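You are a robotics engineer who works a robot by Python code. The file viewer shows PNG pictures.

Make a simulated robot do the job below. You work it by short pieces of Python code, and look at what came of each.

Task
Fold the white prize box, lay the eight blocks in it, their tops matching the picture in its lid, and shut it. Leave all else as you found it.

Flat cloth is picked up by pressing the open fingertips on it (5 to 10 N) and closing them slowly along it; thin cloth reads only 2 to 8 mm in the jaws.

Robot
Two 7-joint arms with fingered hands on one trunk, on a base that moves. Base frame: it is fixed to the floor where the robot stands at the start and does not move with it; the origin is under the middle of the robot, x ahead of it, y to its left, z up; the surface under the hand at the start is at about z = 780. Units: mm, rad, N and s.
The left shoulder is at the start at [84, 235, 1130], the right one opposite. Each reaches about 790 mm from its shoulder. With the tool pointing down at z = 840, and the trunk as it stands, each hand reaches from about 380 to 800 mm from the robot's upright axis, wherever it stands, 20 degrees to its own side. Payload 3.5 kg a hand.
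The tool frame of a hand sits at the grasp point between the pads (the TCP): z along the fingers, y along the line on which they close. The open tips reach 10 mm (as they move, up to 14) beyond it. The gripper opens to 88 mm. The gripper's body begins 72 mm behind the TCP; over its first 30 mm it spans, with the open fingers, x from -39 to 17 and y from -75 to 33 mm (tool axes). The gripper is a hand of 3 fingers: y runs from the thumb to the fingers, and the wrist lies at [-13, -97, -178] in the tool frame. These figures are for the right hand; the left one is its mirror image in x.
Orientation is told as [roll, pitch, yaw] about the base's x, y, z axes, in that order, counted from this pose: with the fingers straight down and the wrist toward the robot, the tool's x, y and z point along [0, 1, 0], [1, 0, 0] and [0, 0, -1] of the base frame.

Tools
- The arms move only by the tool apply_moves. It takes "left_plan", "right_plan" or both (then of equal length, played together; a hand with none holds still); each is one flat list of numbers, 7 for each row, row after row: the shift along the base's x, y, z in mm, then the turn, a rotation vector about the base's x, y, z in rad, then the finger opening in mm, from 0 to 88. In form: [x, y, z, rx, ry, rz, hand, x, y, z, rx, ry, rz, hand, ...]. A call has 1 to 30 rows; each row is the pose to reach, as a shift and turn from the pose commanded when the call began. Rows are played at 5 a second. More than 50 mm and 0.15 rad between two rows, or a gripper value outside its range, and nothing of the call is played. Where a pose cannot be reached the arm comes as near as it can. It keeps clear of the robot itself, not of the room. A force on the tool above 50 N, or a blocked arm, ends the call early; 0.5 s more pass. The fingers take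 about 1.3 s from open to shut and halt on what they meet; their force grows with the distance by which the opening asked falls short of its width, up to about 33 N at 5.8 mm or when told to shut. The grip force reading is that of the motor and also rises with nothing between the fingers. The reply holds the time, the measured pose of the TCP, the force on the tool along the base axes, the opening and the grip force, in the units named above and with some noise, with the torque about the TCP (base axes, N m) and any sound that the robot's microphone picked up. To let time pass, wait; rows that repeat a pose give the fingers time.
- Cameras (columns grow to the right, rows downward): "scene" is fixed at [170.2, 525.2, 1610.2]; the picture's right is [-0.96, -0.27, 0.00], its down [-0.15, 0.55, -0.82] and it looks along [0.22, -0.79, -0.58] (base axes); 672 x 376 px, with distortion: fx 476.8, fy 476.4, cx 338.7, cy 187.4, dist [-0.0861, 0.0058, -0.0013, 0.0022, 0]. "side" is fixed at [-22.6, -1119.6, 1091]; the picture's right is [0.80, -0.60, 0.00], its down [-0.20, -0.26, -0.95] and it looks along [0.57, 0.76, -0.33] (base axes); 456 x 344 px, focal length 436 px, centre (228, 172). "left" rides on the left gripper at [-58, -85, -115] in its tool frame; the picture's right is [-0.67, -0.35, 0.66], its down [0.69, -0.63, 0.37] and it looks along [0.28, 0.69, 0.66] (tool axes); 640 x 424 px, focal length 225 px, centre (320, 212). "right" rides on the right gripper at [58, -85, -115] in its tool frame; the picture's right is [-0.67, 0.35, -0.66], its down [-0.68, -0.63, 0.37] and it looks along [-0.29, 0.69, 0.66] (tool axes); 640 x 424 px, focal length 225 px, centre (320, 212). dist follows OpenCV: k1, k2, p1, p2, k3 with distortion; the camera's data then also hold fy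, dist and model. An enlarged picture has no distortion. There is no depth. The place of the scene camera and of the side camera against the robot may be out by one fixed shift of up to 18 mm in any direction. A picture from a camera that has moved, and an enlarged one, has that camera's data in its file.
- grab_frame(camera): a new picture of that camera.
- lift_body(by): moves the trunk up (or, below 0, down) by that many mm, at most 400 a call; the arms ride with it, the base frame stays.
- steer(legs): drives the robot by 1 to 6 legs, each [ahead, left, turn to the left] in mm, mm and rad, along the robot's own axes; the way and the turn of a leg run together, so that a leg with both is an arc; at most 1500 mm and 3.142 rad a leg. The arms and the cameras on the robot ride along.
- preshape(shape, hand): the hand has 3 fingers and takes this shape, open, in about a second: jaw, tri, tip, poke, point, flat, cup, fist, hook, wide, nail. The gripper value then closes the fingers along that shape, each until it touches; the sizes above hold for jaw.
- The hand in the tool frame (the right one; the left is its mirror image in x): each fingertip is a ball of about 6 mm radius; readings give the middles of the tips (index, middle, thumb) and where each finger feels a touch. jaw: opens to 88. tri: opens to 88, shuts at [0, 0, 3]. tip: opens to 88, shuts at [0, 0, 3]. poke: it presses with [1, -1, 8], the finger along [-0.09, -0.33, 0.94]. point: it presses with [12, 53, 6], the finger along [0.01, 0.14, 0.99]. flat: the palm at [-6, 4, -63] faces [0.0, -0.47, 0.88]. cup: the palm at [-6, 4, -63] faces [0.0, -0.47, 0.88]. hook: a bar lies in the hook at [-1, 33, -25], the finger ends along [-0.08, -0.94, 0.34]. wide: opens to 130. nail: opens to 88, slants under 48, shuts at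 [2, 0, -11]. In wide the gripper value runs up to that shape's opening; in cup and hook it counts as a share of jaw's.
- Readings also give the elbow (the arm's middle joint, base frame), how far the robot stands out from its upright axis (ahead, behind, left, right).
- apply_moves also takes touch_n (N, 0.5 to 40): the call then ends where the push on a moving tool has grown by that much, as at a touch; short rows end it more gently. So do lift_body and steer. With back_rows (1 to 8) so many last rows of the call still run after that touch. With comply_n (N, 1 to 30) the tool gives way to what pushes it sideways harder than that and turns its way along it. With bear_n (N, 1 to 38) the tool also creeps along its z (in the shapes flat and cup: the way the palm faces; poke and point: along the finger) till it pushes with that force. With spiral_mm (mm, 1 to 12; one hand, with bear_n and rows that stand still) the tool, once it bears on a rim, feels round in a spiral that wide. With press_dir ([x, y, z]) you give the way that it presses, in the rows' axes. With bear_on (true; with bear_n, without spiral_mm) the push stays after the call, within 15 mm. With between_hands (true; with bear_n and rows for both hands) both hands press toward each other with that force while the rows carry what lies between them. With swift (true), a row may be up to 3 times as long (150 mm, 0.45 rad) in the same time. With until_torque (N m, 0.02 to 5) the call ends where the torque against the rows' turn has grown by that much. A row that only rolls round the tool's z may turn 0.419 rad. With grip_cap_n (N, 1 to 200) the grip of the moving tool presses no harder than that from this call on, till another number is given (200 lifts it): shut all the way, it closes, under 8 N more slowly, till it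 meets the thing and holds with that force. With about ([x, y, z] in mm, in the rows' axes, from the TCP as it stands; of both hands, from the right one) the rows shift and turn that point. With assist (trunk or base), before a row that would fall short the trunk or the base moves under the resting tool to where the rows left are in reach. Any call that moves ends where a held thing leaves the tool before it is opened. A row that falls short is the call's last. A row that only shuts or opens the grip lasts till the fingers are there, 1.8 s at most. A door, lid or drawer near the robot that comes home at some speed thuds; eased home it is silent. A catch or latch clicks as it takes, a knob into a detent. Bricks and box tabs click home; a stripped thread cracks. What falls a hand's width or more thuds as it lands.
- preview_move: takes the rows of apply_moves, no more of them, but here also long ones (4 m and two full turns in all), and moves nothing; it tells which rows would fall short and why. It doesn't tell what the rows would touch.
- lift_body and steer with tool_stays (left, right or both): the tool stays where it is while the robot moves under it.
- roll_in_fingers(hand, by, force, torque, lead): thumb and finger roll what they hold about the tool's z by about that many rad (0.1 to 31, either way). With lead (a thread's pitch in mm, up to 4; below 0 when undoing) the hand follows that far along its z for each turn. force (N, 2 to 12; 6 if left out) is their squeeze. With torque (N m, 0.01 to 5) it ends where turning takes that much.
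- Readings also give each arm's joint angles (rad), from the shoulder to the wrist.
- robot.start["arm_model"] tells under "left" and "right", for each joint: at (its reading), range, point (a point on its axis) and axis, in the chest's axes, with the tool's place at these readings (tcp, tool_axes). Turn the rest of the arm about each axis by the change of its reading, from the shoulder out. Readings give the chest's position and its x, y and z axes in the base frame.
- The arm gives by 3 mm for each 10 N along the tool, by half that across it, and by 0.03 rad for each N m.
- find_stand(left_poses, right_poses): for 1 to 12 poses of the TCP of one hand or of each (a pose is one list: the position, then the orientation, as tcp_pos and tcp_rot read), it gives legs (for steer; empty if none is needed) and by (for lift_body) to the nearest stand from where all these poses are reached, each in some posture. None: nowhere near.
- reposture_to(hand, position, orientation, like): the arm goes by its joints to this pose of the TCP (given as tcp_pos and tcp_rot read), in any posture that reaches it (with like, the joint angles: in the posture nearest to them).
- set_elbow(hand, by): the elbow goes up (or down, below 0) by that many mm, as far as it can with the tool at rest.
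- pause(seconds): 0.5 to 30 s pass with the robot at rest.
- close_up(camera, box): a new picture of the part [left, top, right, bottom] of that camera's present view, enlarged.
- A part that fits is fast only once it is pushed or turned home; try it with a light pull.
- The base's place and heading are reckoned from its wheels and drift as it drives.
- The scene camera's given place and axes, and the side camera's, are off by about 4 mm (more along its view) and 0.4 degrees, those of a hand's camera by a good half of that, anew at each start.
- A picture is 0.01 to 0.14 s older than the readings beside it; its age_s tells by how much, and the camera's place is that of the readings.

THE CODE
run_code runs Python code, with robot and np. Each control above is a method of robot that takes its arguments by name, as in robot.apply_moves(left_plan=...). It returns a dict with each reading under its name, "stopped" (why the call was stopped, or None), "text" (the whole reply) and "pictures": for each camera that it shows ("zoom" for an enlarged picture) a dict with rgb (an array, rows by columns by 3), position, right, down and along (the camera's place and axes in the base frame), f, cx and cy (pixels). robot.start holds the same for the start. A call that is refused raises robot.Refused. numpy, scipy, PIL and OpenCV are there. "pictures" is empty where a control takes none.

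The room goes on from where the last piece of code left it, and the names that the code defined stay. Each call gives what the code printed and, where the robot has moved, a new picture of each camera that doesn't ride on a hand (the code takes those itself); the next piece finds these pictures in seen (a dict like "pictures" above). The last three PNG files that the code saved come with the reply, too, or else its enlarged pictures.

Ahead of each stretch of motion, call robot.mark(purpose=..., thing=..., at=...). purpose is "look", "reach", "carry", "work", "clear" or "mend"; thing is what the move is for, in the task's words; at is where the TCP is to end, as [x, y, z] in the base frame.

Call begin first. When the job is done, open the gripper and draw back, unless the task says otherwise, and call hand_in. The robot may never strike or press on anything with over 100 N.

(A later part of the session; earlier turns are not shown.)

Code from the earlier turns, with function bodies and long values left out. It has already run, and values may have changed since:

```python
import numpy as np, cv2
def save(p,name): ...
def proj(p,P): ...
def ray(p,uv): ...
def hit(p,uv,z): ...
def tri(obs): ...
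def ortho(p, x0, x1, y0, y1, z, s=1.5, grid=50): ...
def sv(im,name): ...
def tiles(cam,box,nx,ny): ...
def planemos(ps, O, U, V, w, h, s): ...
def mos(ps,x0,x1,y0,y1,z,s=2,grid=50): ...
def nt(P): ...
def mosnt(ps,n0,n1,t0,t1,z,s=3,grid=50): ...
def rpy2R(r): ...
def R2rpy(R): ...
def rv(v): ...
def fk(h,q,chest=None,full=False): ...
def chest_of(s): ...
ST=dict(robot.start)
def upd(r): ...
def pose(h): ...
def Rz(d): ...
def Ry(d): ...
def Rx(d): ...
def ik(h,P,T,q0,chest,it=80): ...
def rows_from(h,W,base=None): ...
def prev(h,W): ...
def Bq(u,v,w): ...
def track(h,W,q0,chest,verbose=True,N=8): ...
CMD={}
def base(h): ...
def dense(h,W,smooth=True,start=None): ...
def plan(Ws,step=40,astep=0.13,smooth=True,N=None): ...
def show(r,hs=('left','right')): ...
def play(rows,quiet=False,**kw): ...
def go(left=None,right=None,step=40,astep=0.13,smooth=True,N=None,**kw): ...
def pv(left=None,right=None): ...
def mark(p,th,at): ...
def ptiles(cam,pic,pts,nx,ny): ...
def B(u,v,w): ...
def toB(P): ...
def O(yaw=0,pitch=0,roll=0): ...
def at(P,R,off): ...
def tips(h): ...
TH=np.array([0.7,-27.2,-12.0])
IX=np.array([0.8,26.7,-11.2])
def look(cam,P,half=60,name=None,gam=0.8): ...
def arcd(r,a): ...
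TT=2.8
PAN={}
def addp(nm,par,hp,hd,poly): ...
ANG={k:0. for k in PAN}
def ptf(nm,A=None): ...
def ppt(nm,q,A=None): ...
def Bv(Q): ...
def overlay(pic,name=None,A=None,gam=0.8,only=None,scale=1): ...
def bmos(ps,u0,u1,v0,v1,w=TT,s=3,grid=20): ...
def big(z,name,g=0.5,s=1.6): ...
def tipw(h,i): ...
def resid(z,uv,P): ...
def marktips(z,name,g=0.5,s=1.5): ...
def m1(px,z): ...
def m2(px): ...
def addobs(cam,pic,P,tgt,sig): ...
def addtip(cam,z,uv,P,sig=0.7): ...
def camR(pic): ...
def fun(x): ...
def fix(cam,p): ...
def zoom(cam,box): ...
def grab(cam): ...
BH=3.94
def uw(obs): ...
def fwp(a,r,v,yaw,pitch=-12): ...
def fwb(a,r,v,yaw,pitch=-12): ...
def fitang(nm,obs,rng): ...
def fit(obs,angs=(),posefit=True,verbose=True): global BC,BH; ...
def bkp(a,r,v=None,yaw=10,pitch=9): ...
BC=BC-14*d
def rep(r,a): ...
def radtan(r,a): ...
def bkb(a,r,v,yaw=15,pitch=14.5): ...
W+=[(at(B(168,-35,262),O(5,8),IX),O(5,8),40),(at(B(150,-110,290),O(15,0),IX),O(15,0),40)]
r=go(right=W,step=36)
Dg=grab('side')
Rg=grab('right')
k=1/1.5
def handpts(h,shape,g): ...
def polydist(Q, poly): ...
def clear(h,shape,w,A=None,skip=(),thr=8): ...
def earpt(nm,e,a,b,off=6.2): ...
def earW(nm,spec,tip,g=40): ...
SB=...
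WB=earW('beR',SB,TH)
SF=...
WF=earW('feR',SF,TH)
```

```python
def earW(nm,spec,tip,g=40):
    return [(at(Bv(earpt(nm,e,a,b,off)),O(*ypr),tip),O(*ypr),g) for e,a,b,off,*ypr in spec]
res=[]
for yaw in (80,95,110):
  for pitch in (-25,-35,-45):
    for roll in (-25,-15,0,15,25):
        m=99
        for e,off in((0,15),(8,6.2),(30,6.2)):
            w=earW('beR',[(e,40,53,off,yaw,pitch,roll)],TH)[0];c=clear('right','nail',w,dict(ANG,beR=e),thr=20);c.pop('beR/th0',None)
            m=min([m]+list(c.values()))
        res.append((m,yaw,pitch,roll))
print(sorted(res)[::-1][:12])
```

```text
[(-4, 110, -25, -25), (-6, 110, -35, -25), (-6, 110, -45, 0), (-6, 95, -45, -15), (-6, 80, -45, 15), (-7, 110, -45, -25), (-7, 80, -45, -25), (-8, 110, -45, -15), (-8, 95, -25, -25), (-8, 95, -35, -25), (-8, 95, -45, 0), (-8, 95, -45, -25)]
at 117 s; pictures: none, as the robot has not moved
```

```python
for roll in (45,58):
    SB=[(0,40,54,16,10,0,roll),(10,40,54,6.2,8,0,roll),(30,41,53,6.2,3,0,roll),(50,42,52,6.2,-3,0,roll),(70,42,52,6.2,-10,0,roll),(90,42,52,6.2,-17,0,roll),(110,42,52,6.2,-26,0,roll),(133,42,52,6.2,-38,0,roll)]
    WB=earW('beR',SB,IX)
    for s,w in zip(SB,WB): print(s[0],toB(w[0]+w[1]@IX),clear('right','nail',w,dict(ANG,beR=s[0])))
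    pre=[(at(B(120,-215,200),O(12,0,20),IX),O(12,0,20),40),(at(B(100,-210,60),O(10,0,roll),IX),O(10,0,roll),40)]
    print(pv(None,pre+WB));track('right',pre+WB[::3]+WB[-1:],ST['right_joint angles'],chest_of(ST),N=3)
```

```text
0 [  96.3 -172.5   32.8] {'beR/md0': 4, 'beR/md1': 4}
10 [  78.2 -173.    39.5] {'beR/ix0': 0, 'beR/md0': 7, 'beR/md1': 3}
30 [  61.7 -168.2   46.8] {'beR/ix0': 0, 'beR/md1': 5}
50 [  48.  -157.7   53. ] {'beR/ix0': 0, 'beR/md1': 7}
70 [  37.4 -143.4   56.9] {'beR/ix0': 0}
90 [  32.  -126.1   58.9] {'beR/ix0': 0, 'beR/ix1': 7}
110 [  32.5 -107.9   58.8] {'beR/ix0': 0, 'beR/ix1': 5}
133 [ 40.2 -88.6  55.9] {'beR/ix0': 0, 'beR/ix1': 3}
['every row is in reach']
[ 392. -867.  969.] [ 1.08  1.49 -0.86  1.85  1.81 -0.96  0.89] err0.001 elbow [   70. -1114.  1138.]
[ 372. -856.  832.] [ 0.61  1.26 -0.73  1.64  2.18 -0.56  0.25] err0.000 elbow [   44. -1113.  1033.]
[ 369. -819.  804.] [ 0.66  1.19 -0.85  1.66  2.01 -0.45  0.34] err0.000 elbow [   58. -1100.  1018.]
[ 322. -797.  824.] [ 0.43  1.23 -0.67  2.04  0.86 -0.5   1.58] err0.000 elbow [   14. -1117.  1010.]
[ 313. -737.  830.] [ 0.3   0.73 -0.53  2.24  0.45 -1.3   2.15] err0.000 elbow [   -8. -1033.   888.]
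[ 326. -714.  827.] [ 0.33  0.49 -0.56  2.19  0.29 -1.57  2.31] err0.000 elbow [  -4. -969.  850.]
0 [  96.3 -172.5   32.8] {'beR/md0': 4, 'beR/md1': 4}
10 [  78.2 -173.    39.5] {'beR/ix0': 0, 'beR/md0': 7, 'beR/md1': 3}
30 [  61.7 -168.2   46.8] {'beR/ix0': 0, 'beR/md0': 8, 'beR/md1': 5}
50 [  48.  -157.7   53. ] {'beR/ix0': 0, 'beR/md1': 7}
70 [  37.4 -143.4   56.9] {'beR/ix0': 0}
90 [  32.  -126.1   58.9] {'beR/ix0': 0}
110 [  32.5 -107.9   58.8] {'beR/ix0': 0, 'beR/ix1': 7}
133 [ 40.2 -88.6  55.9] {'front/wrist': 8, 'beR/ix0': 0, 'beR/ix1': 4}
['every row is in reach']
[ 392. -867.  969.] [ 1.08  1.49 -0.86  1.85  1.81 -0.96  0.89] err0.001 elbow [   70. -1114.  1138.]
[ 371. -854.  833.] [ 0.51  1.14 -0.58  1.52  2.51 -0.71  0.03] err0.000 elbow [   34. -1102.   996.]
[ 368. -817.  806.] [ 0.53  1.07 -0.66  1.53  2.42 -0.6   0.03] err0.000 elbow [   43. -1088.   978.]
[ 322. -795.  826.] [ 0.71  1.37 -1.15  1.97  2.14  0.17  0.2 ] err0.001 elbow [   44. -1120.  1061.]
[ 314. -735.  832.] [ 1.05  1.19 -1.59  2.23  2.43  1.17 -0.4 ] err0.001 elbow [  111. -1078.  1056.]
[ 327. -713.  829.] [ 1.06  1.   -1.56  2.2   2.4   1.58 -0.57] err0.000 elbow [  139. -1038.  1023.]
at 120 s; pictures: scene, side
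```

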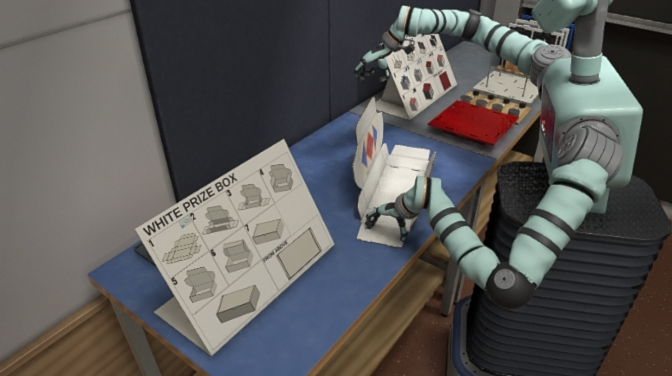

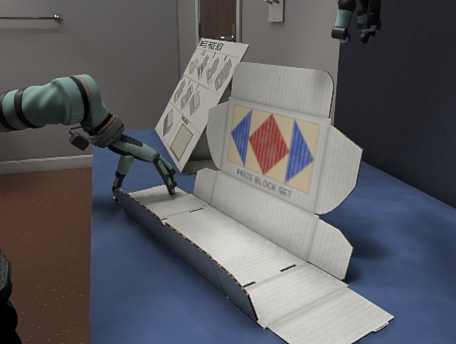

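```python
SB=[(0,40,54,16,15,0,42),(10,40,54,6.2,13,0,42),(30,41,53,6.2,8,0,38),(50,43,52,6.2,0,0,32),(70,45,52,6.2,-8,0,27),(90,46,52,6.2,-16,0,24),(110,46,52,6.2,-26,0,23),(133,46,52,7.5,-36,0,23)]
WB=earW('beR',SB,IX)
for s,w in zip(SB,WB): print(s[0],toB(w[0]+w[1]@IX),clear('right','nail',w,dict(ANG,beR=s[0])))
pre=[(at(B(125,-200,270),O(15,0,10),IX),O(15,0,10),40),(at(B(112,-215,170),O(15,0,25),IX),O(15,0,25),40),(at(B(100,-203,55),O(15,0,42),IX),O(15,0,42),40)]
mid=[(at(B(35,-125,75),O(-20,0,20),IX),O(-20,0,20),40),(at(B(-40,-175,95),O(10,-8,10),TH),O(10,-8,10),40),(at(B(-108,-170,85),O(30,-15),TH),O(30,-15),40)]
for w in plan({'right':pre+WB[:1]},step=20)['right']:
    c=clear('right','nail',w)
    if c:print('pre',c)
print(pv(None,pre+WB+mid+WF));track('right',pre+WB[::2]+WB[-1:]+mid+WF[::2]+WF[-1:],ST['right_joint angles'],chest_of(ST),N=3);
```

```text
0 [  96.3 -172.5   32.8] {'beR/md0': 5, 'beR/md1': 5}
10 [  78.2 -173.    39.5] {'beR/ix0': 0, 'beR/md0': 8, 'beR/md1': 3}
30 [  61.7 -168.2   46.8] {'beR/ix0': 0, 'beR/md1': 5}
50 [  48.3 -157.7   53.9] {'beR/ix0': 0, 'beR/md1': 6}
70 [  38.4 -143.4   59.7] {'beR/ix0': 0, 'beR/ix1': 7}
90 [  33.4 -126.1   62.7] {'beR/ix0': 0, 'beR/ix1': 5}
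110 [  33.9 -107.9   62.5] {'beR/ix0': 0, 'beR/ix1': 3}
133 [ 40.8 -89.5  59.9] {'beR/ix0': 1, 'beR/ix1': 2}
pre {'beR/md0': 5, 'beR/md1': 5}
['right hand would fall short: row 14 (row 14: joint 4 at its end (1 is at the shoulder); short by 22.0 mm and 0.122 rad; another posture of the arm reaches the last pose; with assist the robot looks for a place from which the rows are in reach)']
[ 398. -855. 1039.] [ 1.33  1.45 -0.89  1.84  1.87 -1.28  0.99] err0.000 elbow [   93. -1098.  1166.]
[ 384. -867.  940.] [ 0.97  1.48 -0.85  1.82  1.91 -0.84  0.69] err0.000 elbow [   63. -1118.  1124.]
[ 372. -852.  826.] [ 0.65  1.24 -0.75  1.61  2.2  -0.65  0.19] err0.001 elbow [   54. -1107.  1031.]
[ 369. -821.  804.] [ 0.69  1.18 -0.83  1.62  2.07 -0.56  0.25] err0.000 elbow [   64. -1097.  1018.]
[ 334. -814.  817.] [ 0.76  1.36 -1.03  1.92  1.3  -0.34  1.06] err0.000 elbow [   54. -1117.  1066.]
[ 313. -783.  829.] [ 0.63  1.19 -0.8   2.21  0.81 -1.13  1.95] err0.001 elbow [   53. -1101.  1015.]
[ 313. -740.  832.] [ 0.72  0.88 -0.85  2.23  0.87 -1.85  2.46] err0.000 elbow [   94. -1037.   957.]
[ 323. -719.  829.] [ 0.75  0.7  -0.85  2.15  0.92 -2.14  2.69] err0.000 elbow [ 109. -992.  929.]
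[ 312. -760.  844.] [ 0.74  0.99 -0.81  2.26  0.95 -1.75  2.31] err0.000 elbow [   91. -1060.   982.]
[ 288. -816.  867.] [ 0.65  1.39 -0.78  2.37  0.85 -1.12  1.62] err0.000 elbow [   38. -1125.  1069.]
[ 218. -801.  860.] [ 0.31  1.42 -0.63  2.48  0.55 -1.    1.35] err0.170 elbow [  -15. -1140.  1057.]
[ 228. -798.  811.] [ 0.28  1.3  -0.7   2.41  0.46 -0.82  1.13] err0.000 elbow [  -19. -1130.  1019.]
[ 258. -790.  823.] [ 0.57  1.4  -0.9   2.28  0.72 -0.52  0.78] err0.000 elbow [   24. -1129.  1063.]
[ 271. -761.  831.] [ 1.13  1.38 -1.41  2.04  2.19 -0.36 -0.84] err0.000 elbow [   91. -1101.  1111.]
[ 265. -726.  833.] [ 1.12  1.2  -1.28  1.87  2.46 -0.8  -1.05] err0.000 elbow [  124. -1072.  1078.]
[ 255. -708.  830.] [ 1.15  1.13 -1.29  1.84  2.48 -0.89 -1.08] err0.000 elbow [  138. -1058.  1071.]
at 122 s; pictures: scene, side
```

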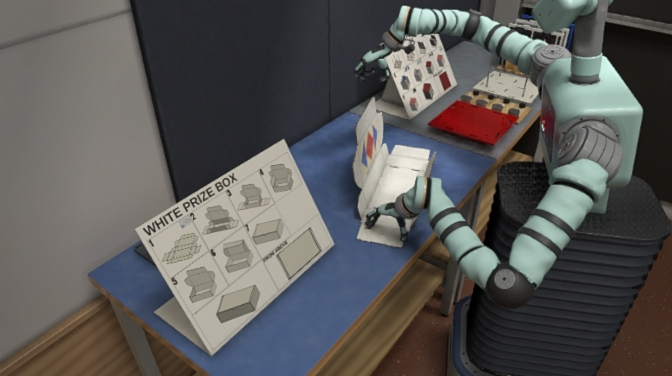

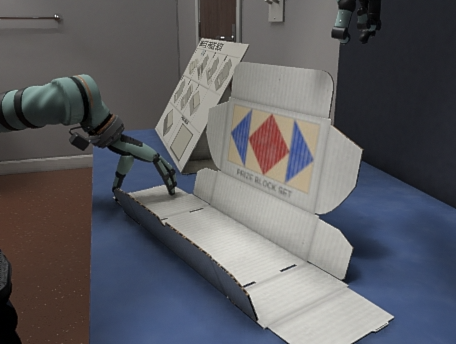

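```python
pl,Rl=base('left')
WL=[(pl+[0,0,16],Rl,80),(B(0,160,32),O(-50),55),(B(0,70,30),O(-72),50),(B(0,55,21),O(-75),50)]
for w in plan({'left':WL},step=20)['left']:
    c=clear('left','jaw',w)
    if c:print('L',c)
mark('reach','right back ear of the box',WB[0][0])
go(left=WL,right=pre+WB[:1])
mark('work','hold the base of the box down',B(0,55,12))
r=upd(robot.apply_moves(left_plan=[0,0,0,0,0,0,50]*4,bear_n=22,bear_on=True));CMD.pop('left',None);show(r);print(tips('left'),tips('right'))
overlay(grab('side'),'a.png',scale=2);overlay(grab('left'),'b.png',scale=1.5);overlay(grab('right'),'c.png',scale=1.5);
```

```text
t 125.8 stopped: None
  left [304.9, -593.9, 794.1] [-0.002, 0.028, -1.328] F [0.0, 0.1, 0.6] w 50.7 gf 0.1
  right [367.8, -823.5, 802.3] [0.726, 0.005, 0.24] F [-0.1, 0.2, -0.3] w 41.3 gf 0.1
  | left_touch: [-, [6.5, 31.5, 9.7], -]
  | left joints allow a turn about the tool's z of: [4.014, -2.094]
  | right joints allow a turn about the tool's z of: [0.0, -1.745]
t 127.1 stopped: None
  left [305.8, -593.8, 792.8] [0.001, 0.005, -1.329] F [0.3, 0.9, 21.4] w 49.3 gf 0.0
  right [366.3, -822.3, 802.7] [0.726, 0.003, 0.24] F [0.1, 0.5, -0.7] w 41.3 gf 0.2
  | left_mean force: [0.67, 0.53, 16.03]
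  | left_touch: [[-8.2, 31.5, 8.7], [7.3, 28.7, 8.4], [-3.1, -35.4, 9.7]]
  | right_mean force: [-0.23, -0.13, 0.04]
  | left joints allow a turn about the tool's z of: [4.014, -2.094]
[[ 4.7 23.3  9.6]
 [17.8 27.   9.6]
 [-7.  84.6  9.7]] [[  93.2 -173.3   30.6]
 [  72.3 -205.1   48. ]
 [  42.1 -188.    32.4]]
at 127 s; pictures: scene, side, a.png, b.png, c.png
```

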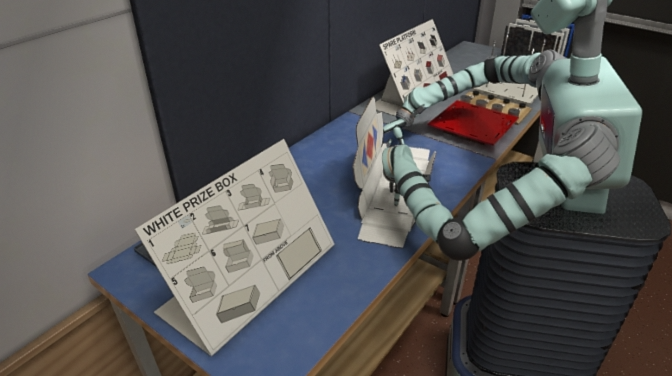

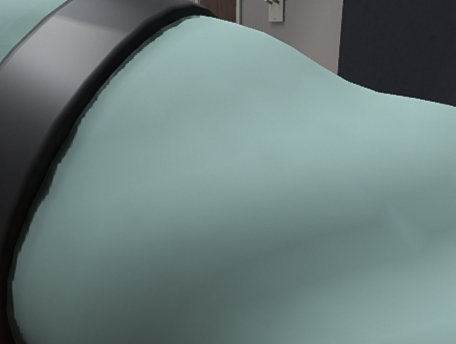

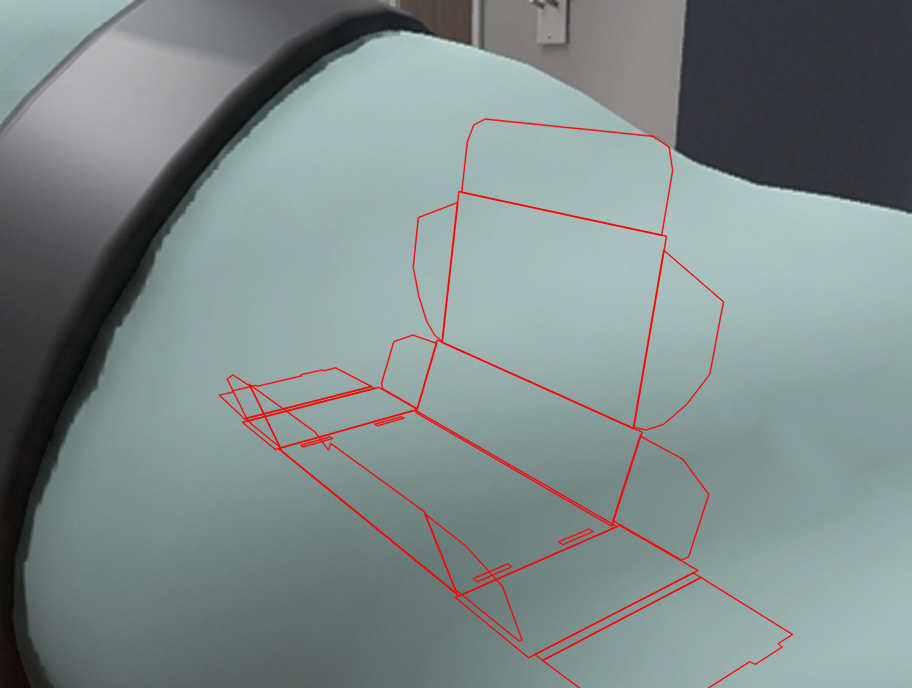

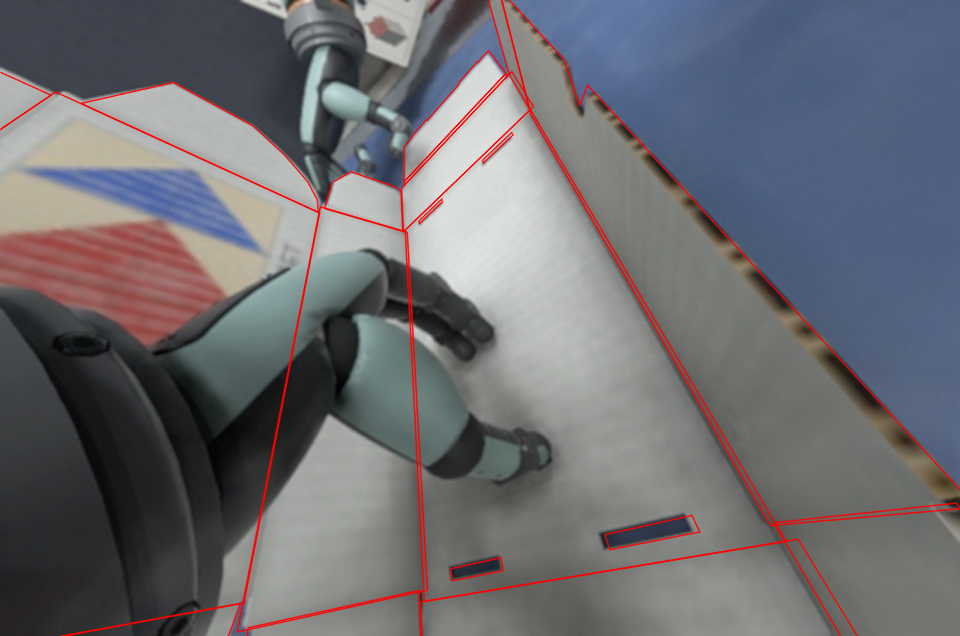

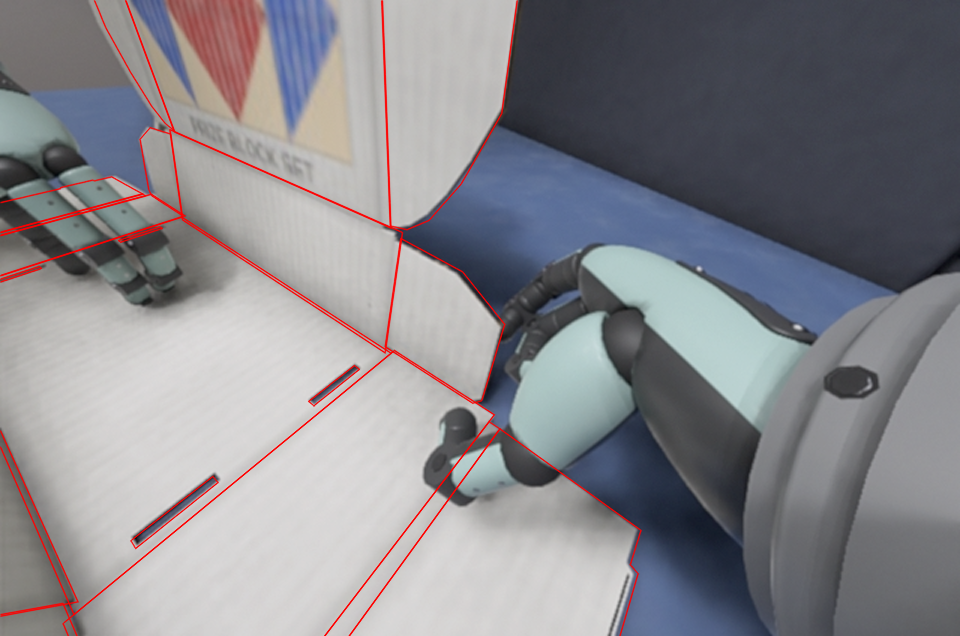

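```python
SB=[(10,38,53,6.2,13,0,42),(25,38,52,6.2,9,0,39),(40,38,51,6.2,4,0,35),(55,39,51,6.2,-2,0,31),(70,41,51,6.2,-8,0,27),(90,43,51,6.2,-16,0,24),(110,44,51,6.2,-26,0,23),(128,44,51,7,-34,0,23),(141,44,51,7.5,-38,0,23)]
WB=earW('beR',SB,IX)
mark('work','right back ear of the box',WB[-1][0])
r=go(right=WB,step=14,astep=0.1)
print(r['right_joint angles'],r['right_elbow'])
ANG['beR']=133
overlay(grab('left'),'b.png',scale=1.5);overlay(grab('right'),'c.png',scale=1.5);
```

```text
t 130.0 stopped: None
  right [325.8, -715.0, 826.1] [0.405, -0.003, -0.69] F [0.1, -0.3, 0.1] w 41.9 gf 0.0
  | left_touch: [[-7.6, 34.3, 9.5], [6.6, 30.3, 9.7], -]
  | right_touch: [[4.1, 25.7, -5.9], -, -]
  | right joints allow a turn about the tool's z of: [0.698, -6.283]
[0.7, 0.599, -0.78, 2.126, 0.88, -2.224, 2.677] [97.6, -971.3, 904.3]
at 130 s; pictures: scene, side, b.png, c.png
```

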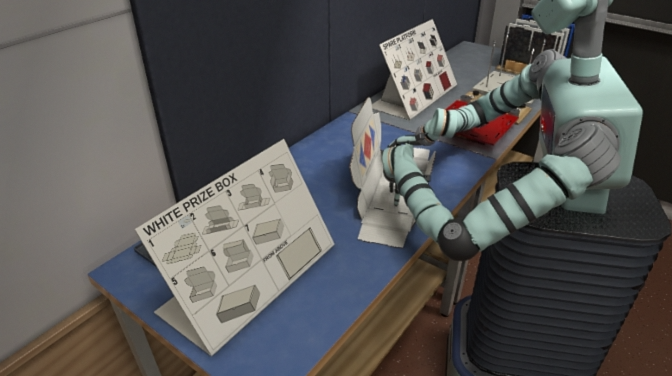

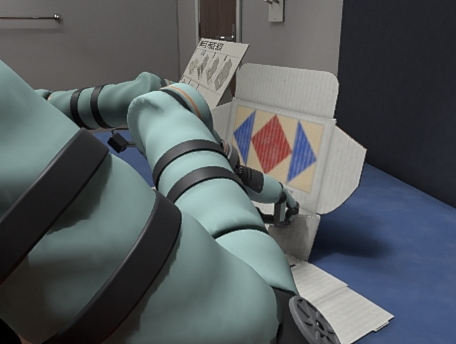

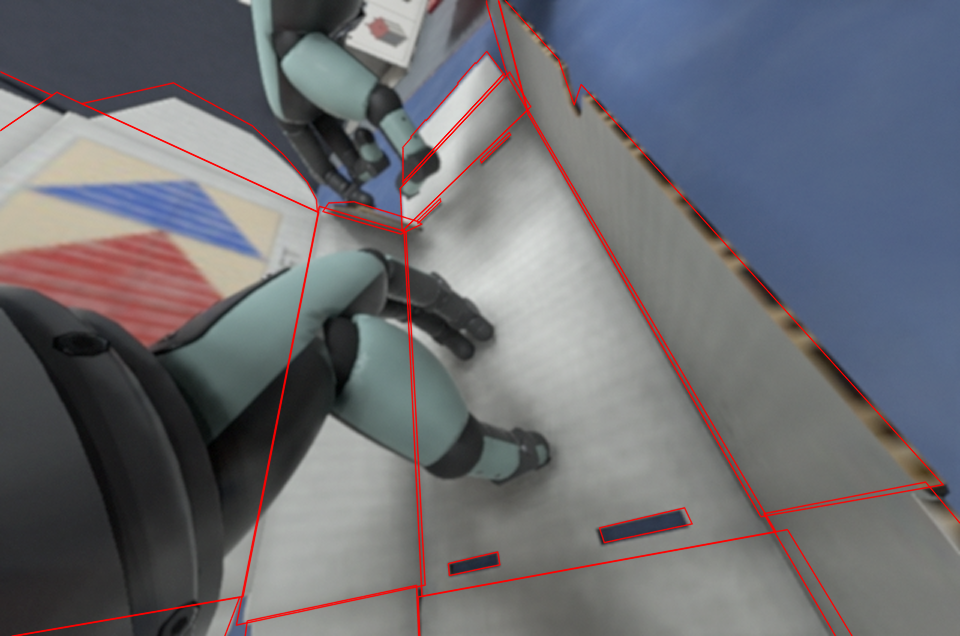

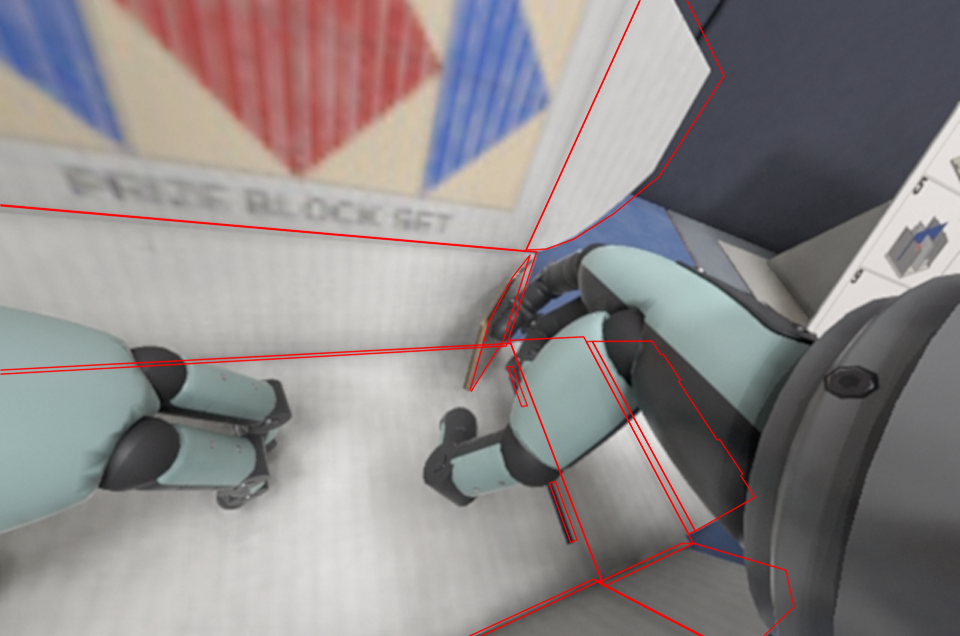

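```python
ANG['beR']=70
mid=[(at(B(32,-112,66),O(-25,0,22),IX),O(-25,0,22),40),(at(B(22,-160,80),O(0,0,15),IX),O(0,0,15),40),(at(B(-70,-235,62),O(30,0,5),TH),O(30,0,5),40),(at(B(-98,-222,42),O(42,0,0),TH),O(42,0,0),40)]
SF=[(0,38,52,16,45,0),(10,38,52,6.2,47,0),(25,38,52,6.2,52,0),(40,38,51,6.2,58,0),(55,39,51,6.2,66,-2),(70,41,51,6.2,75,-3),(90,43,51,6.2,86,-4),(110,44,51,6.2,95,-4),(128,44,51,6.2,100,-4),(140,44,51,6.2,102,-4)]
WF=earW('feR',SF,TH)
for w in plan({'right':mid+WF[:1]},step=15)['right']:
    c=clear('right','nail',w)
    if c:print('mid',toB(w[0]),c)
for s,w in zip(SF,WF): print(s[0],toB(w[0]+w[1]@TH),clear('right','nail',w,dict(ANG,feR=s[0])))
print(pv(None,mid+WF));track('right',mid+WF[::2]+WF[-1:],ST['right_joint angles'],chest_of(ST),N=3);
```

```text
mid [   8.  -101.7   56.4] {'beR/ix0': 4, 'beR/ix1': 4, 'beR/md1': 3, 'beR/md2': 3}
mid [   4.8 -114.8   60.2] {'beR/ix0': 1, 'beR/ix1': 1, 'beR/md1': 5, 'beR/md2': 5}
mid [   2.4 -127.6   63.9] {'beR/ix0': 1, 'beR/ix1': 6}
mid [  -0.2 -141.2   67.2] {'beR/ix0': 6}
mid [ -77.3 -179.4   22.2] {'feR/md0': 7, 'feR/md1': 7}
mid [ -76.6 -165.2   20.2] {'feR/md0': 6, 'feR/md1': 7}
mid [ -75.4 -151.8   19.4] {'feR/md0': 6}
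0 [ -95.1 -170.5   31.4] {'feR/md0': 6}
10 [ -77.3 -171.    37.7] {'feR/th0': 0, 'feR/th1': 4}
25 [ -64.5 -168.8   42.3] {'feR/th0': 0, 'feR/th1': 5}
40 [ -53.3 -162.5   46.2] {'feR/th0': 0, 'feR/th1': 6}
55 [ -43.8 -154.    50.7] {'feR/th0': 0}
70 [ -37.1 -143.1   55.2] {'feR/th0': 0}
90 [ -32.4 -126.1   59. ] {'feR/th0': 0}
110 [ -33.2 -108.2   59.8] {'feR/th0': 0}
128 [-38.5 -93.1  57.9] {'feR/th0': 0}
140 [-44.4 -84.3  55.8] {'feR/th0': 0}
['every row is in reach']
[ 311. -745.  835.] [ 0.67  0.86 -0.77  2.25  0.89 -1.88  2.39] err0.000 elbow [   84. -1035.   946.]
[ 295. -805.  849.] [ 0.63  1.24 -0.71  2.29  1.02 -1.31  1.74] err0.000 elbow [   50. -1108.  1031.]
[ 252. -867.  830.] [ 0.51  1.57 -0.75  2.27  1.14 -0.74  0.88] err0.000 elbow [    3. -1140.  1107.]
[ 222. -850.  810.] [ 0.48  1.53 -0.8   2.34  1.03 -0.74  0.74] err0.000 elbow [ 1.000e+00 -1.140e+03  1.094e+03]
[ 225. -797.  799.] [ 0.57  1.32 -0.85  2.33  1.01 -0.95  0.81] err0.000 elbow [   30. -1120.  1041.]
[ 253. -794.  810.] [ 0.7   1.32 -0.9   2.22  1.22 -0.88  0.54] err0.000 elbow [   52. -1113.  1053.]
[ 269. -776.  820.] [ 0.82  1.29 -0.96  2.11  1.53 -0.82  0.09] err0.000 elbow [   74. -1103.  1058.]
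[ 272. -745.  829.] [ 0.93  1.18 -0.98  1.97  1.93 -0.95 -0.4 ] err0.000 elbow [  103. -1080.  1048.]
[ 260. -712.  828.] [ 1.    1.06 -1.02  1.91  2.06 -1.1  -0.55] err0.000 elbow [  128. -1053.  1035.]
[ 253. -703.  826.] [ 1.    1.04 -1.03  1.92  2.05 -1.11 -0.55] err0.000 elbow [  132. -1048.  1032.]
at 130 s; pictures: scene, side
```

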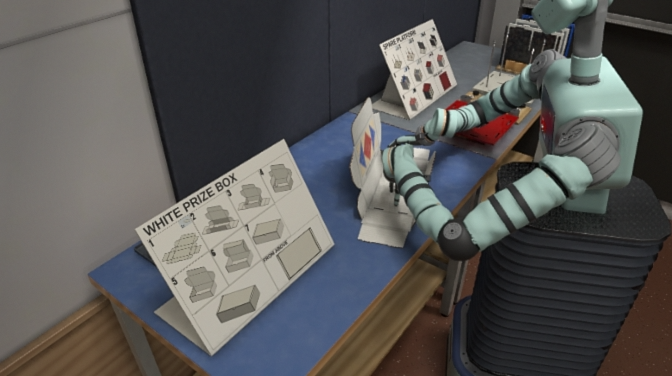

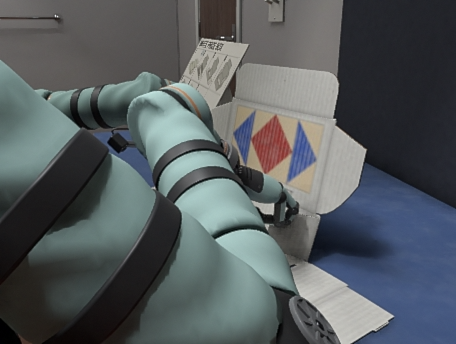

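```python
mark('reach','right front ear of the box',WF[0][0])
go(right=mid+WF[:1],step=26,quiet=True)
mark('work','right front ear of the box',WF[-1][0])
r=go(right=WF[1:],step=14,astep=0.1)
print(r['right_joint angles'],r['right_elbow'])
ANG['feR']=135
overlay(grab('left'),'b.png',scale=1.5);overlay(grab('right'),'c.png',scale=1.5);
```

```text
t 137.2 stopped: None
  right [252.5, -704.4, 824.9] [-0.005, -0.071, 1.756] F [0.3, -0.8, 0.4] w 40.9 gf 0.1
  | left_touch: [[-8.0, 32.7, 10.7], [8.1, 31.7, 10.4], [-3.1, -36.0, 9.7]]
  | right_touch: [-, -, [5.7, -22.6, -5.4]]
  | right joints allow a turn about the tool's z of: [2.094, -3.84]
[0.965, 1.033, -0.976, 1.943, 2.021, -1.14, -0.515] [127.5, -1052.1, 1021.4]
at 137 s; pictures: scene, side, b.png, c.png
```

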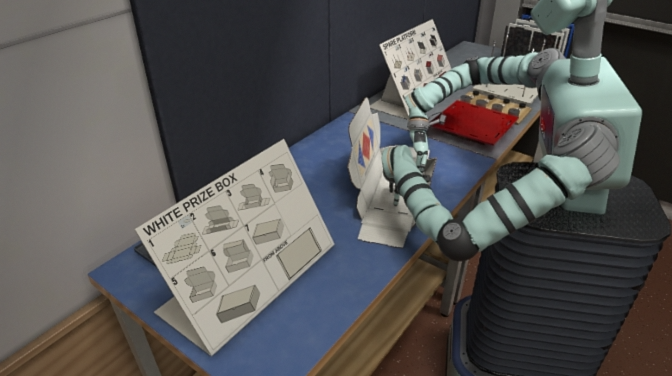

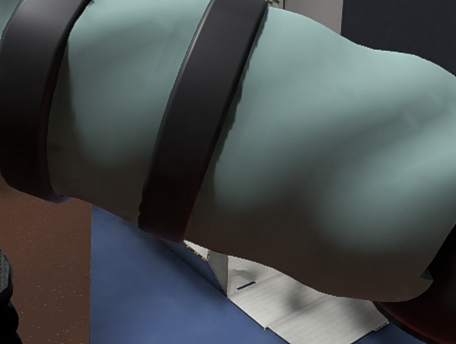

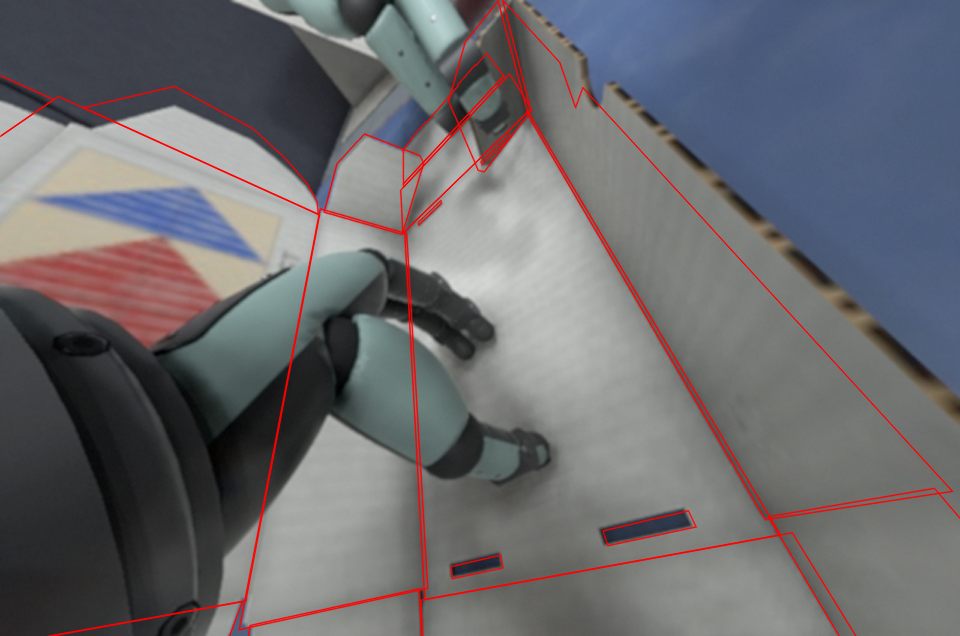

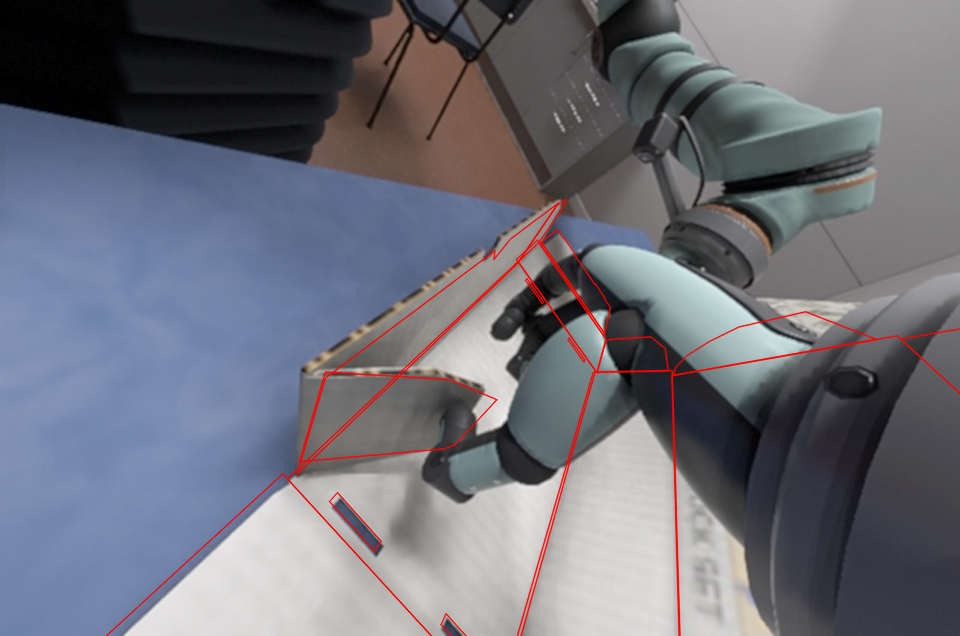

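```python
ANG['feR']=70;ANG['lid']=9
Rs=O(122,-11)
W=[(at(B(-36,-104,66),O(98,-8),TH),O(98,-8),40),(at(B(-36,-140,86),O(100,-10),TH),O(100,-10),40),(at(B(-20,-215,88),O(110,-11),TH),O(110,-11),40),(at(B(-3,-266,45),Rs,TH),Rs,40),(at(B(0,-270,13),Rs,TH),Rs,40)]
for w in plan({'right':W},step=15)['right']:
    c=clear('right','nail',w)
    if c:print(toB(w[0]),c)
print(pv(None,W))
mark('reach','right side flap of the box',W[-1][0])
go(right=W,step=30);print(ST['right_joint angles'],ST['right_elbow'],tips('right'))
overlay(grab('left'),'a.png',scale=1.5);overlay(look('right',B(0,-250,3),110),'b.png',scale=1.5);overlay(look('scene',B(0,-150,20),60),'c.png',scale=1.5);
```

```text
[-39.3 -78.2  59.6] {'feR/th0': 4, 'feR/th1': 4}
[-39.6 -89.1  67.8] {'feR/th0': 3, 'feR/th1': 3}
[ -14.8 -245.     6.4] {'table/th0': 7}
['every row is in reach']
t 139.7 stopped: None
  right [281.5, -893.1, 784.4] [-0.001, -0.191, 2.103] F [-0.6, -0.2, 0.6] w 42.2 gf 0.0
  | left_touch: [[-7.6, 32.4, 10.2], [7.1, 31.5, 10.0], [-5.1, -35.3, 10.2]]
  | right joints allow a turn about the tool's z of: [1.396, -2.793]
[0.817, 1.133, -0.846, 1.375, 2.695, -1.796, -1.283] [92.8, -1080.9, 1022.2] [[ -30.2 -226.8   20.1]
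 [  -5.5 -251.3   43.3]
 [  -2.5 -271.2   10.6]]
at 140 s; pictures: scene, side, a.png, b.png, c.png
```

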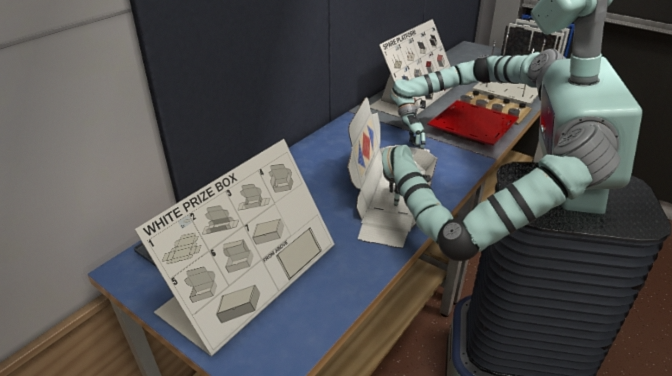

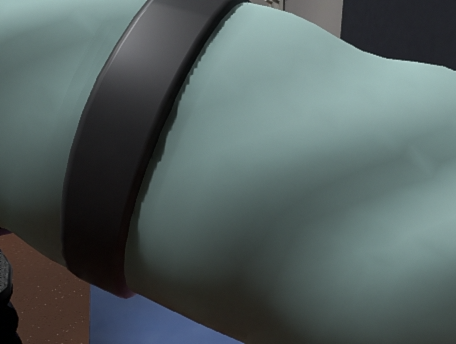

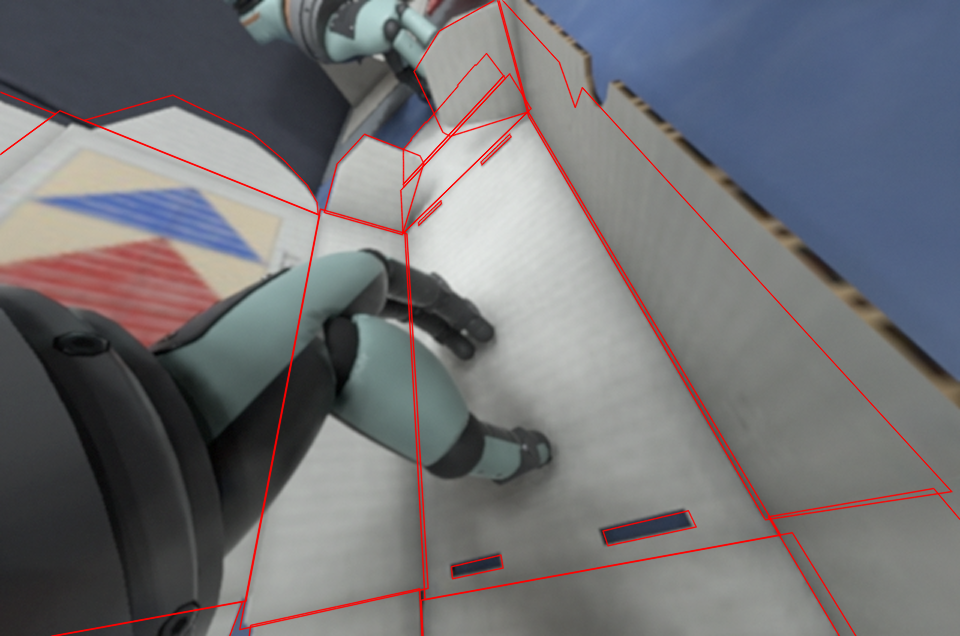

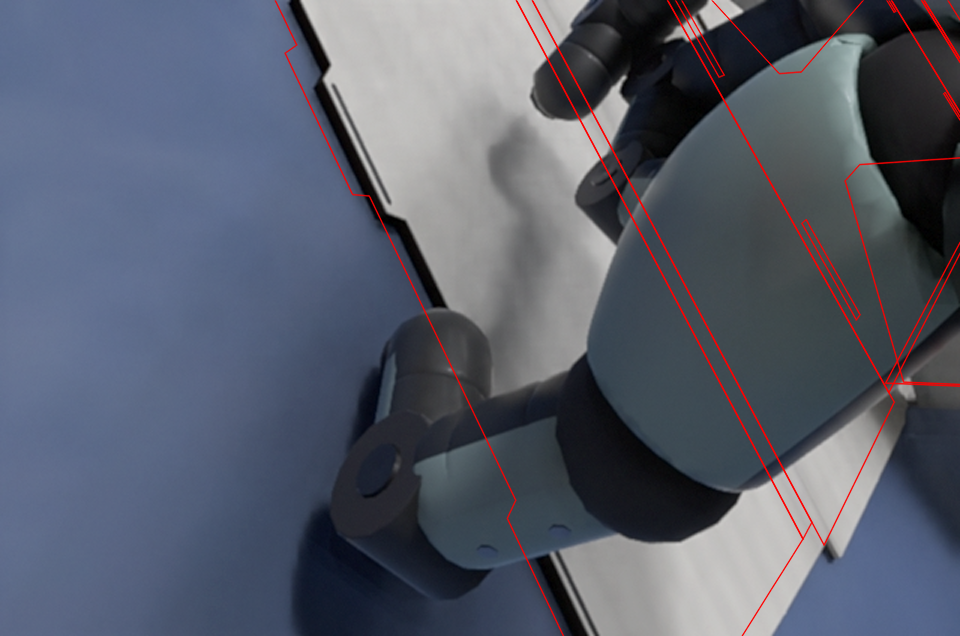

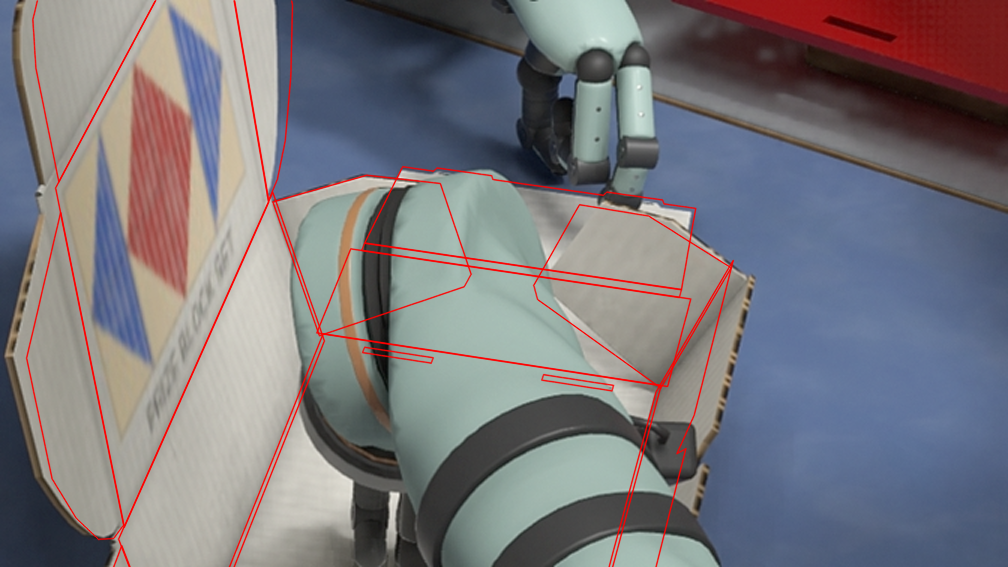

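```python
ANG['front']=63.5;ANG['back']=68.5;ANG['lid']=8
for sn,s in(('R',-1),('L',1)):
    addp('in'+sn,'rid'+sn,(0,s*195),(s,0),[(-64,s*195),(-61,s*257.8),(-48,s*257.8),(-47,s*261),(-22,s*261),(-21,s*257.8),(21,s*257.8),(22,s*261),(47,s*261),(48,s*257.8),(61,s*257.8),(64,s*195)])
mark('work','right side flap of the box',at(B(0,-258,28),Rs,TH))
r=go(right=[(at(B(0,-269,3),Rs,TH),Rs,40)],step=2,touch_n=2.5,quiet=True);print(tips('right')[2],r['right_ft_force'])
e_=Rz(BH)@np.array([0,1.,0])
p0,_=pose('right')
r=play({'right':[(p0+e_*k+[0,0,-0.8],Rs,40) for k in (3,5.5,7,8,9,10,11,12,13)]},touch_n=8);print(tips('right'))
look('right',tipw('right',2),45,'a.png')
p0,_=pose('right')
def arcv(r,a,s=1): a=np.radians(a);return Rz(BH)@np.array([0,s*r*(1-np.cos(a)),r*np.sin(a)])
W=[(p0+arcv(65.5,a)+e_*e,Rs,40) for a,e in[(.5,1.2),(3,1.6),(6,2),(10,2.3),(15,2.5),(20,2.7)]]
r=play({'right':W+[W[-1]]*2});print(tips('right'))
look('right',tipw('right',2),45,'b.png');look('scene',B(0,-220,20),56,'c.png');
```

```text
[  -1.9 -270.     6.6] [0.1, 0.3, -0.5]
t 143.8 stopped: stopped in row 9 (right hand): the force on the tool changed by as much as was asked; the commanded pose now lies on the row's line, as far along as the tool got
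  right [283.1, -884.2, 781.1] [-0.004, -0.188, 2.103] F [-1.8, -3.7, 2.5] w 41.2 gf 0.1
  | left_touch: [-, [7.5, 31.3, 10.0], [-4.2, -35.8, 9.7]]
  | right_touch: [-, -, [-1.9, -25.4, -5.1]]
  | right joints allow a turn about the tool's z of: [1.396, -2.793]
  | stopped in row 9 (right hand): the force on the tool changed by as much as was asked; the commanded pose now lies on the row's line, as far along as the tool got
[[ -28.8 -217.8   16.7]
 [  -4.3 -242.3   40. ]
 [  -1.4 -262.4    7.1]]
t 145.8 stopped: None
  right [282.4, -878.5, 801.5] [0.002, -0.19, 2.111] F [2.0, -8.9, 1.7] w 41.9 gf 0.0
  | left_mean force: [-0.87, 4.45, 22.24]
  | left_touch: [[-7.7, 32.9, 10.0], [7.9, 30.2, 10.0], -]
  | right_mean force: [2.51, -9.89, 1.61]
  | right_touch: [-, -, [1.5, -23.0, -5.3]]
  | right joints allow a turn about the tool's z of: [1.396, -2.967]
[[ -29.7 -212.2   37.2]
 [  -4.8 -236.5   60.4]
 [  -4.4 -256.8   28.2]]
at 146 s; pictures: scene, side, a.png, b.png, c.png
```

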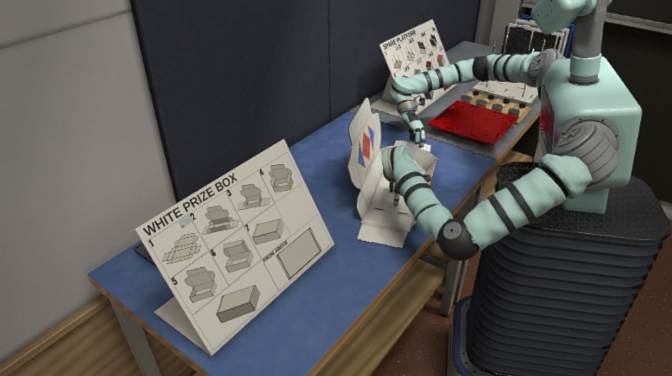

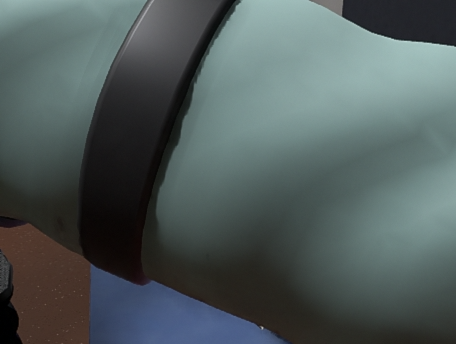

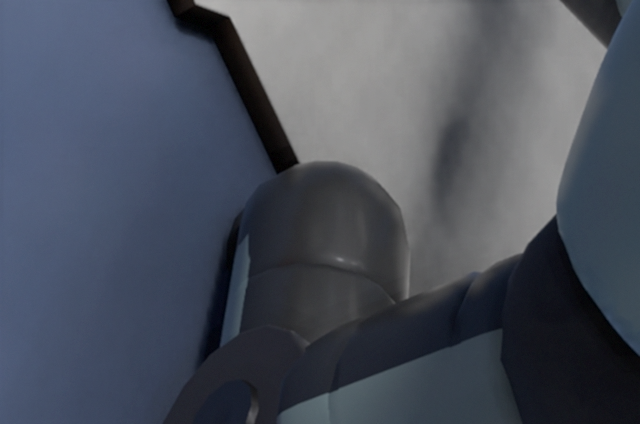

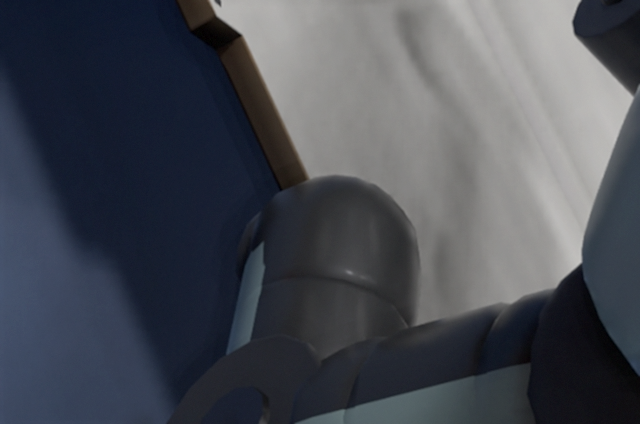

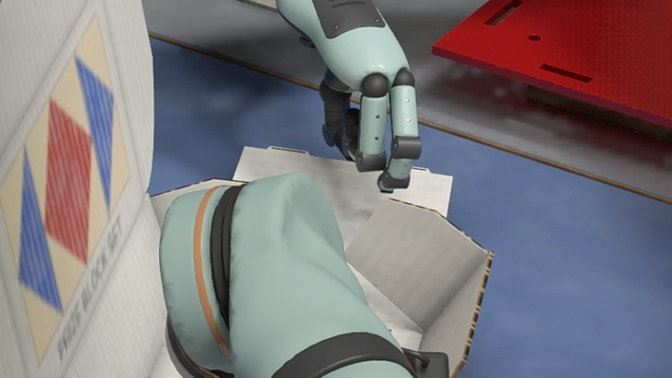

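```python
pc,Rc=base('right');c0=Rz(BH).T@(pc+Rc@TH-BC)
SV=-1
def sdp(a,r,yaw,pitch=-11,u=0,hv=191.5,s=None):
    s=s or SV;a=np.radians(a);R=O(yaw,pitch)
    return (at(B(u,s*(hv+r*np.cos(a)+4.5),1.5+r*np.sin(a)+6),R,TH if s<0 else TH*[-1,1,1]),R,40)
rc=np.hypot(-c0[1]-4.5-191.5,c0[2]-7.5);ac=np.degrees(np.arctan2(c0[2]-7.5,-c0[1]-196));print(c0,rc,ac)
def rt(r,a,h='right'):
    F=Rz(BH).T@np.array(r[h+'_ft_force']);a=np.radians(a);fo=F[1]*SV;return fo*np.cos(a)+F[2]*np.sin(a),fo*np.sin(a)-F[2]*np.cos(a),F[0]
mark('work','right side flap of the box',sdp(70,rc,115)[0])
rad=9.9;yc=122
for an,yn,tg in ((36,122,9),(52,121,8),(70,116,6)):
    rn=rc+np.clip((rad-tg)/3.5,-1.5,0.8)
    r=play({'right':[sdp(ac+(an-ac)*s,rc+(rn-rc)*s,yc+(yn-yc)*s,u=c0[0]) for s in(.33,.67,1)]},quiet=True);ac,rc,yc=an,rn,yn
    rad,tan,lat=rt(r,ac);print(ac,round(rc,1),'rad %.1f tan %.1f lat %.1f'%(rad,tan,lat),r.get('right_touch'))
    if np.hypot(rad,tan)<0.9: break
look('right',tipw('right',2),110,'b.png');look('scene',B(0,-200,30),56,'c.png');look('side',B(0,-190,30),70,'a.png');
```

```text
[  -0.61143385 -255.69140165   30.09184091] 63.82362185470423 20.730516986650255
36 64.1 rad 9.2 tan 2.8 lat 0.5 [None, None, [1.4, -21.3, -4.9]]
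52 64.4 rad 6.8 tan 2.0 lat -3.4 [None, None, [0.5, -22.4, -4.7]]
70 64.6 rad 4.9 tan 2.3 lat -1.8 [None, None, [-0.8, -22.4, -6.0]]
at 149 s; pictures: scene, side, b.png, c.png, a.png
```

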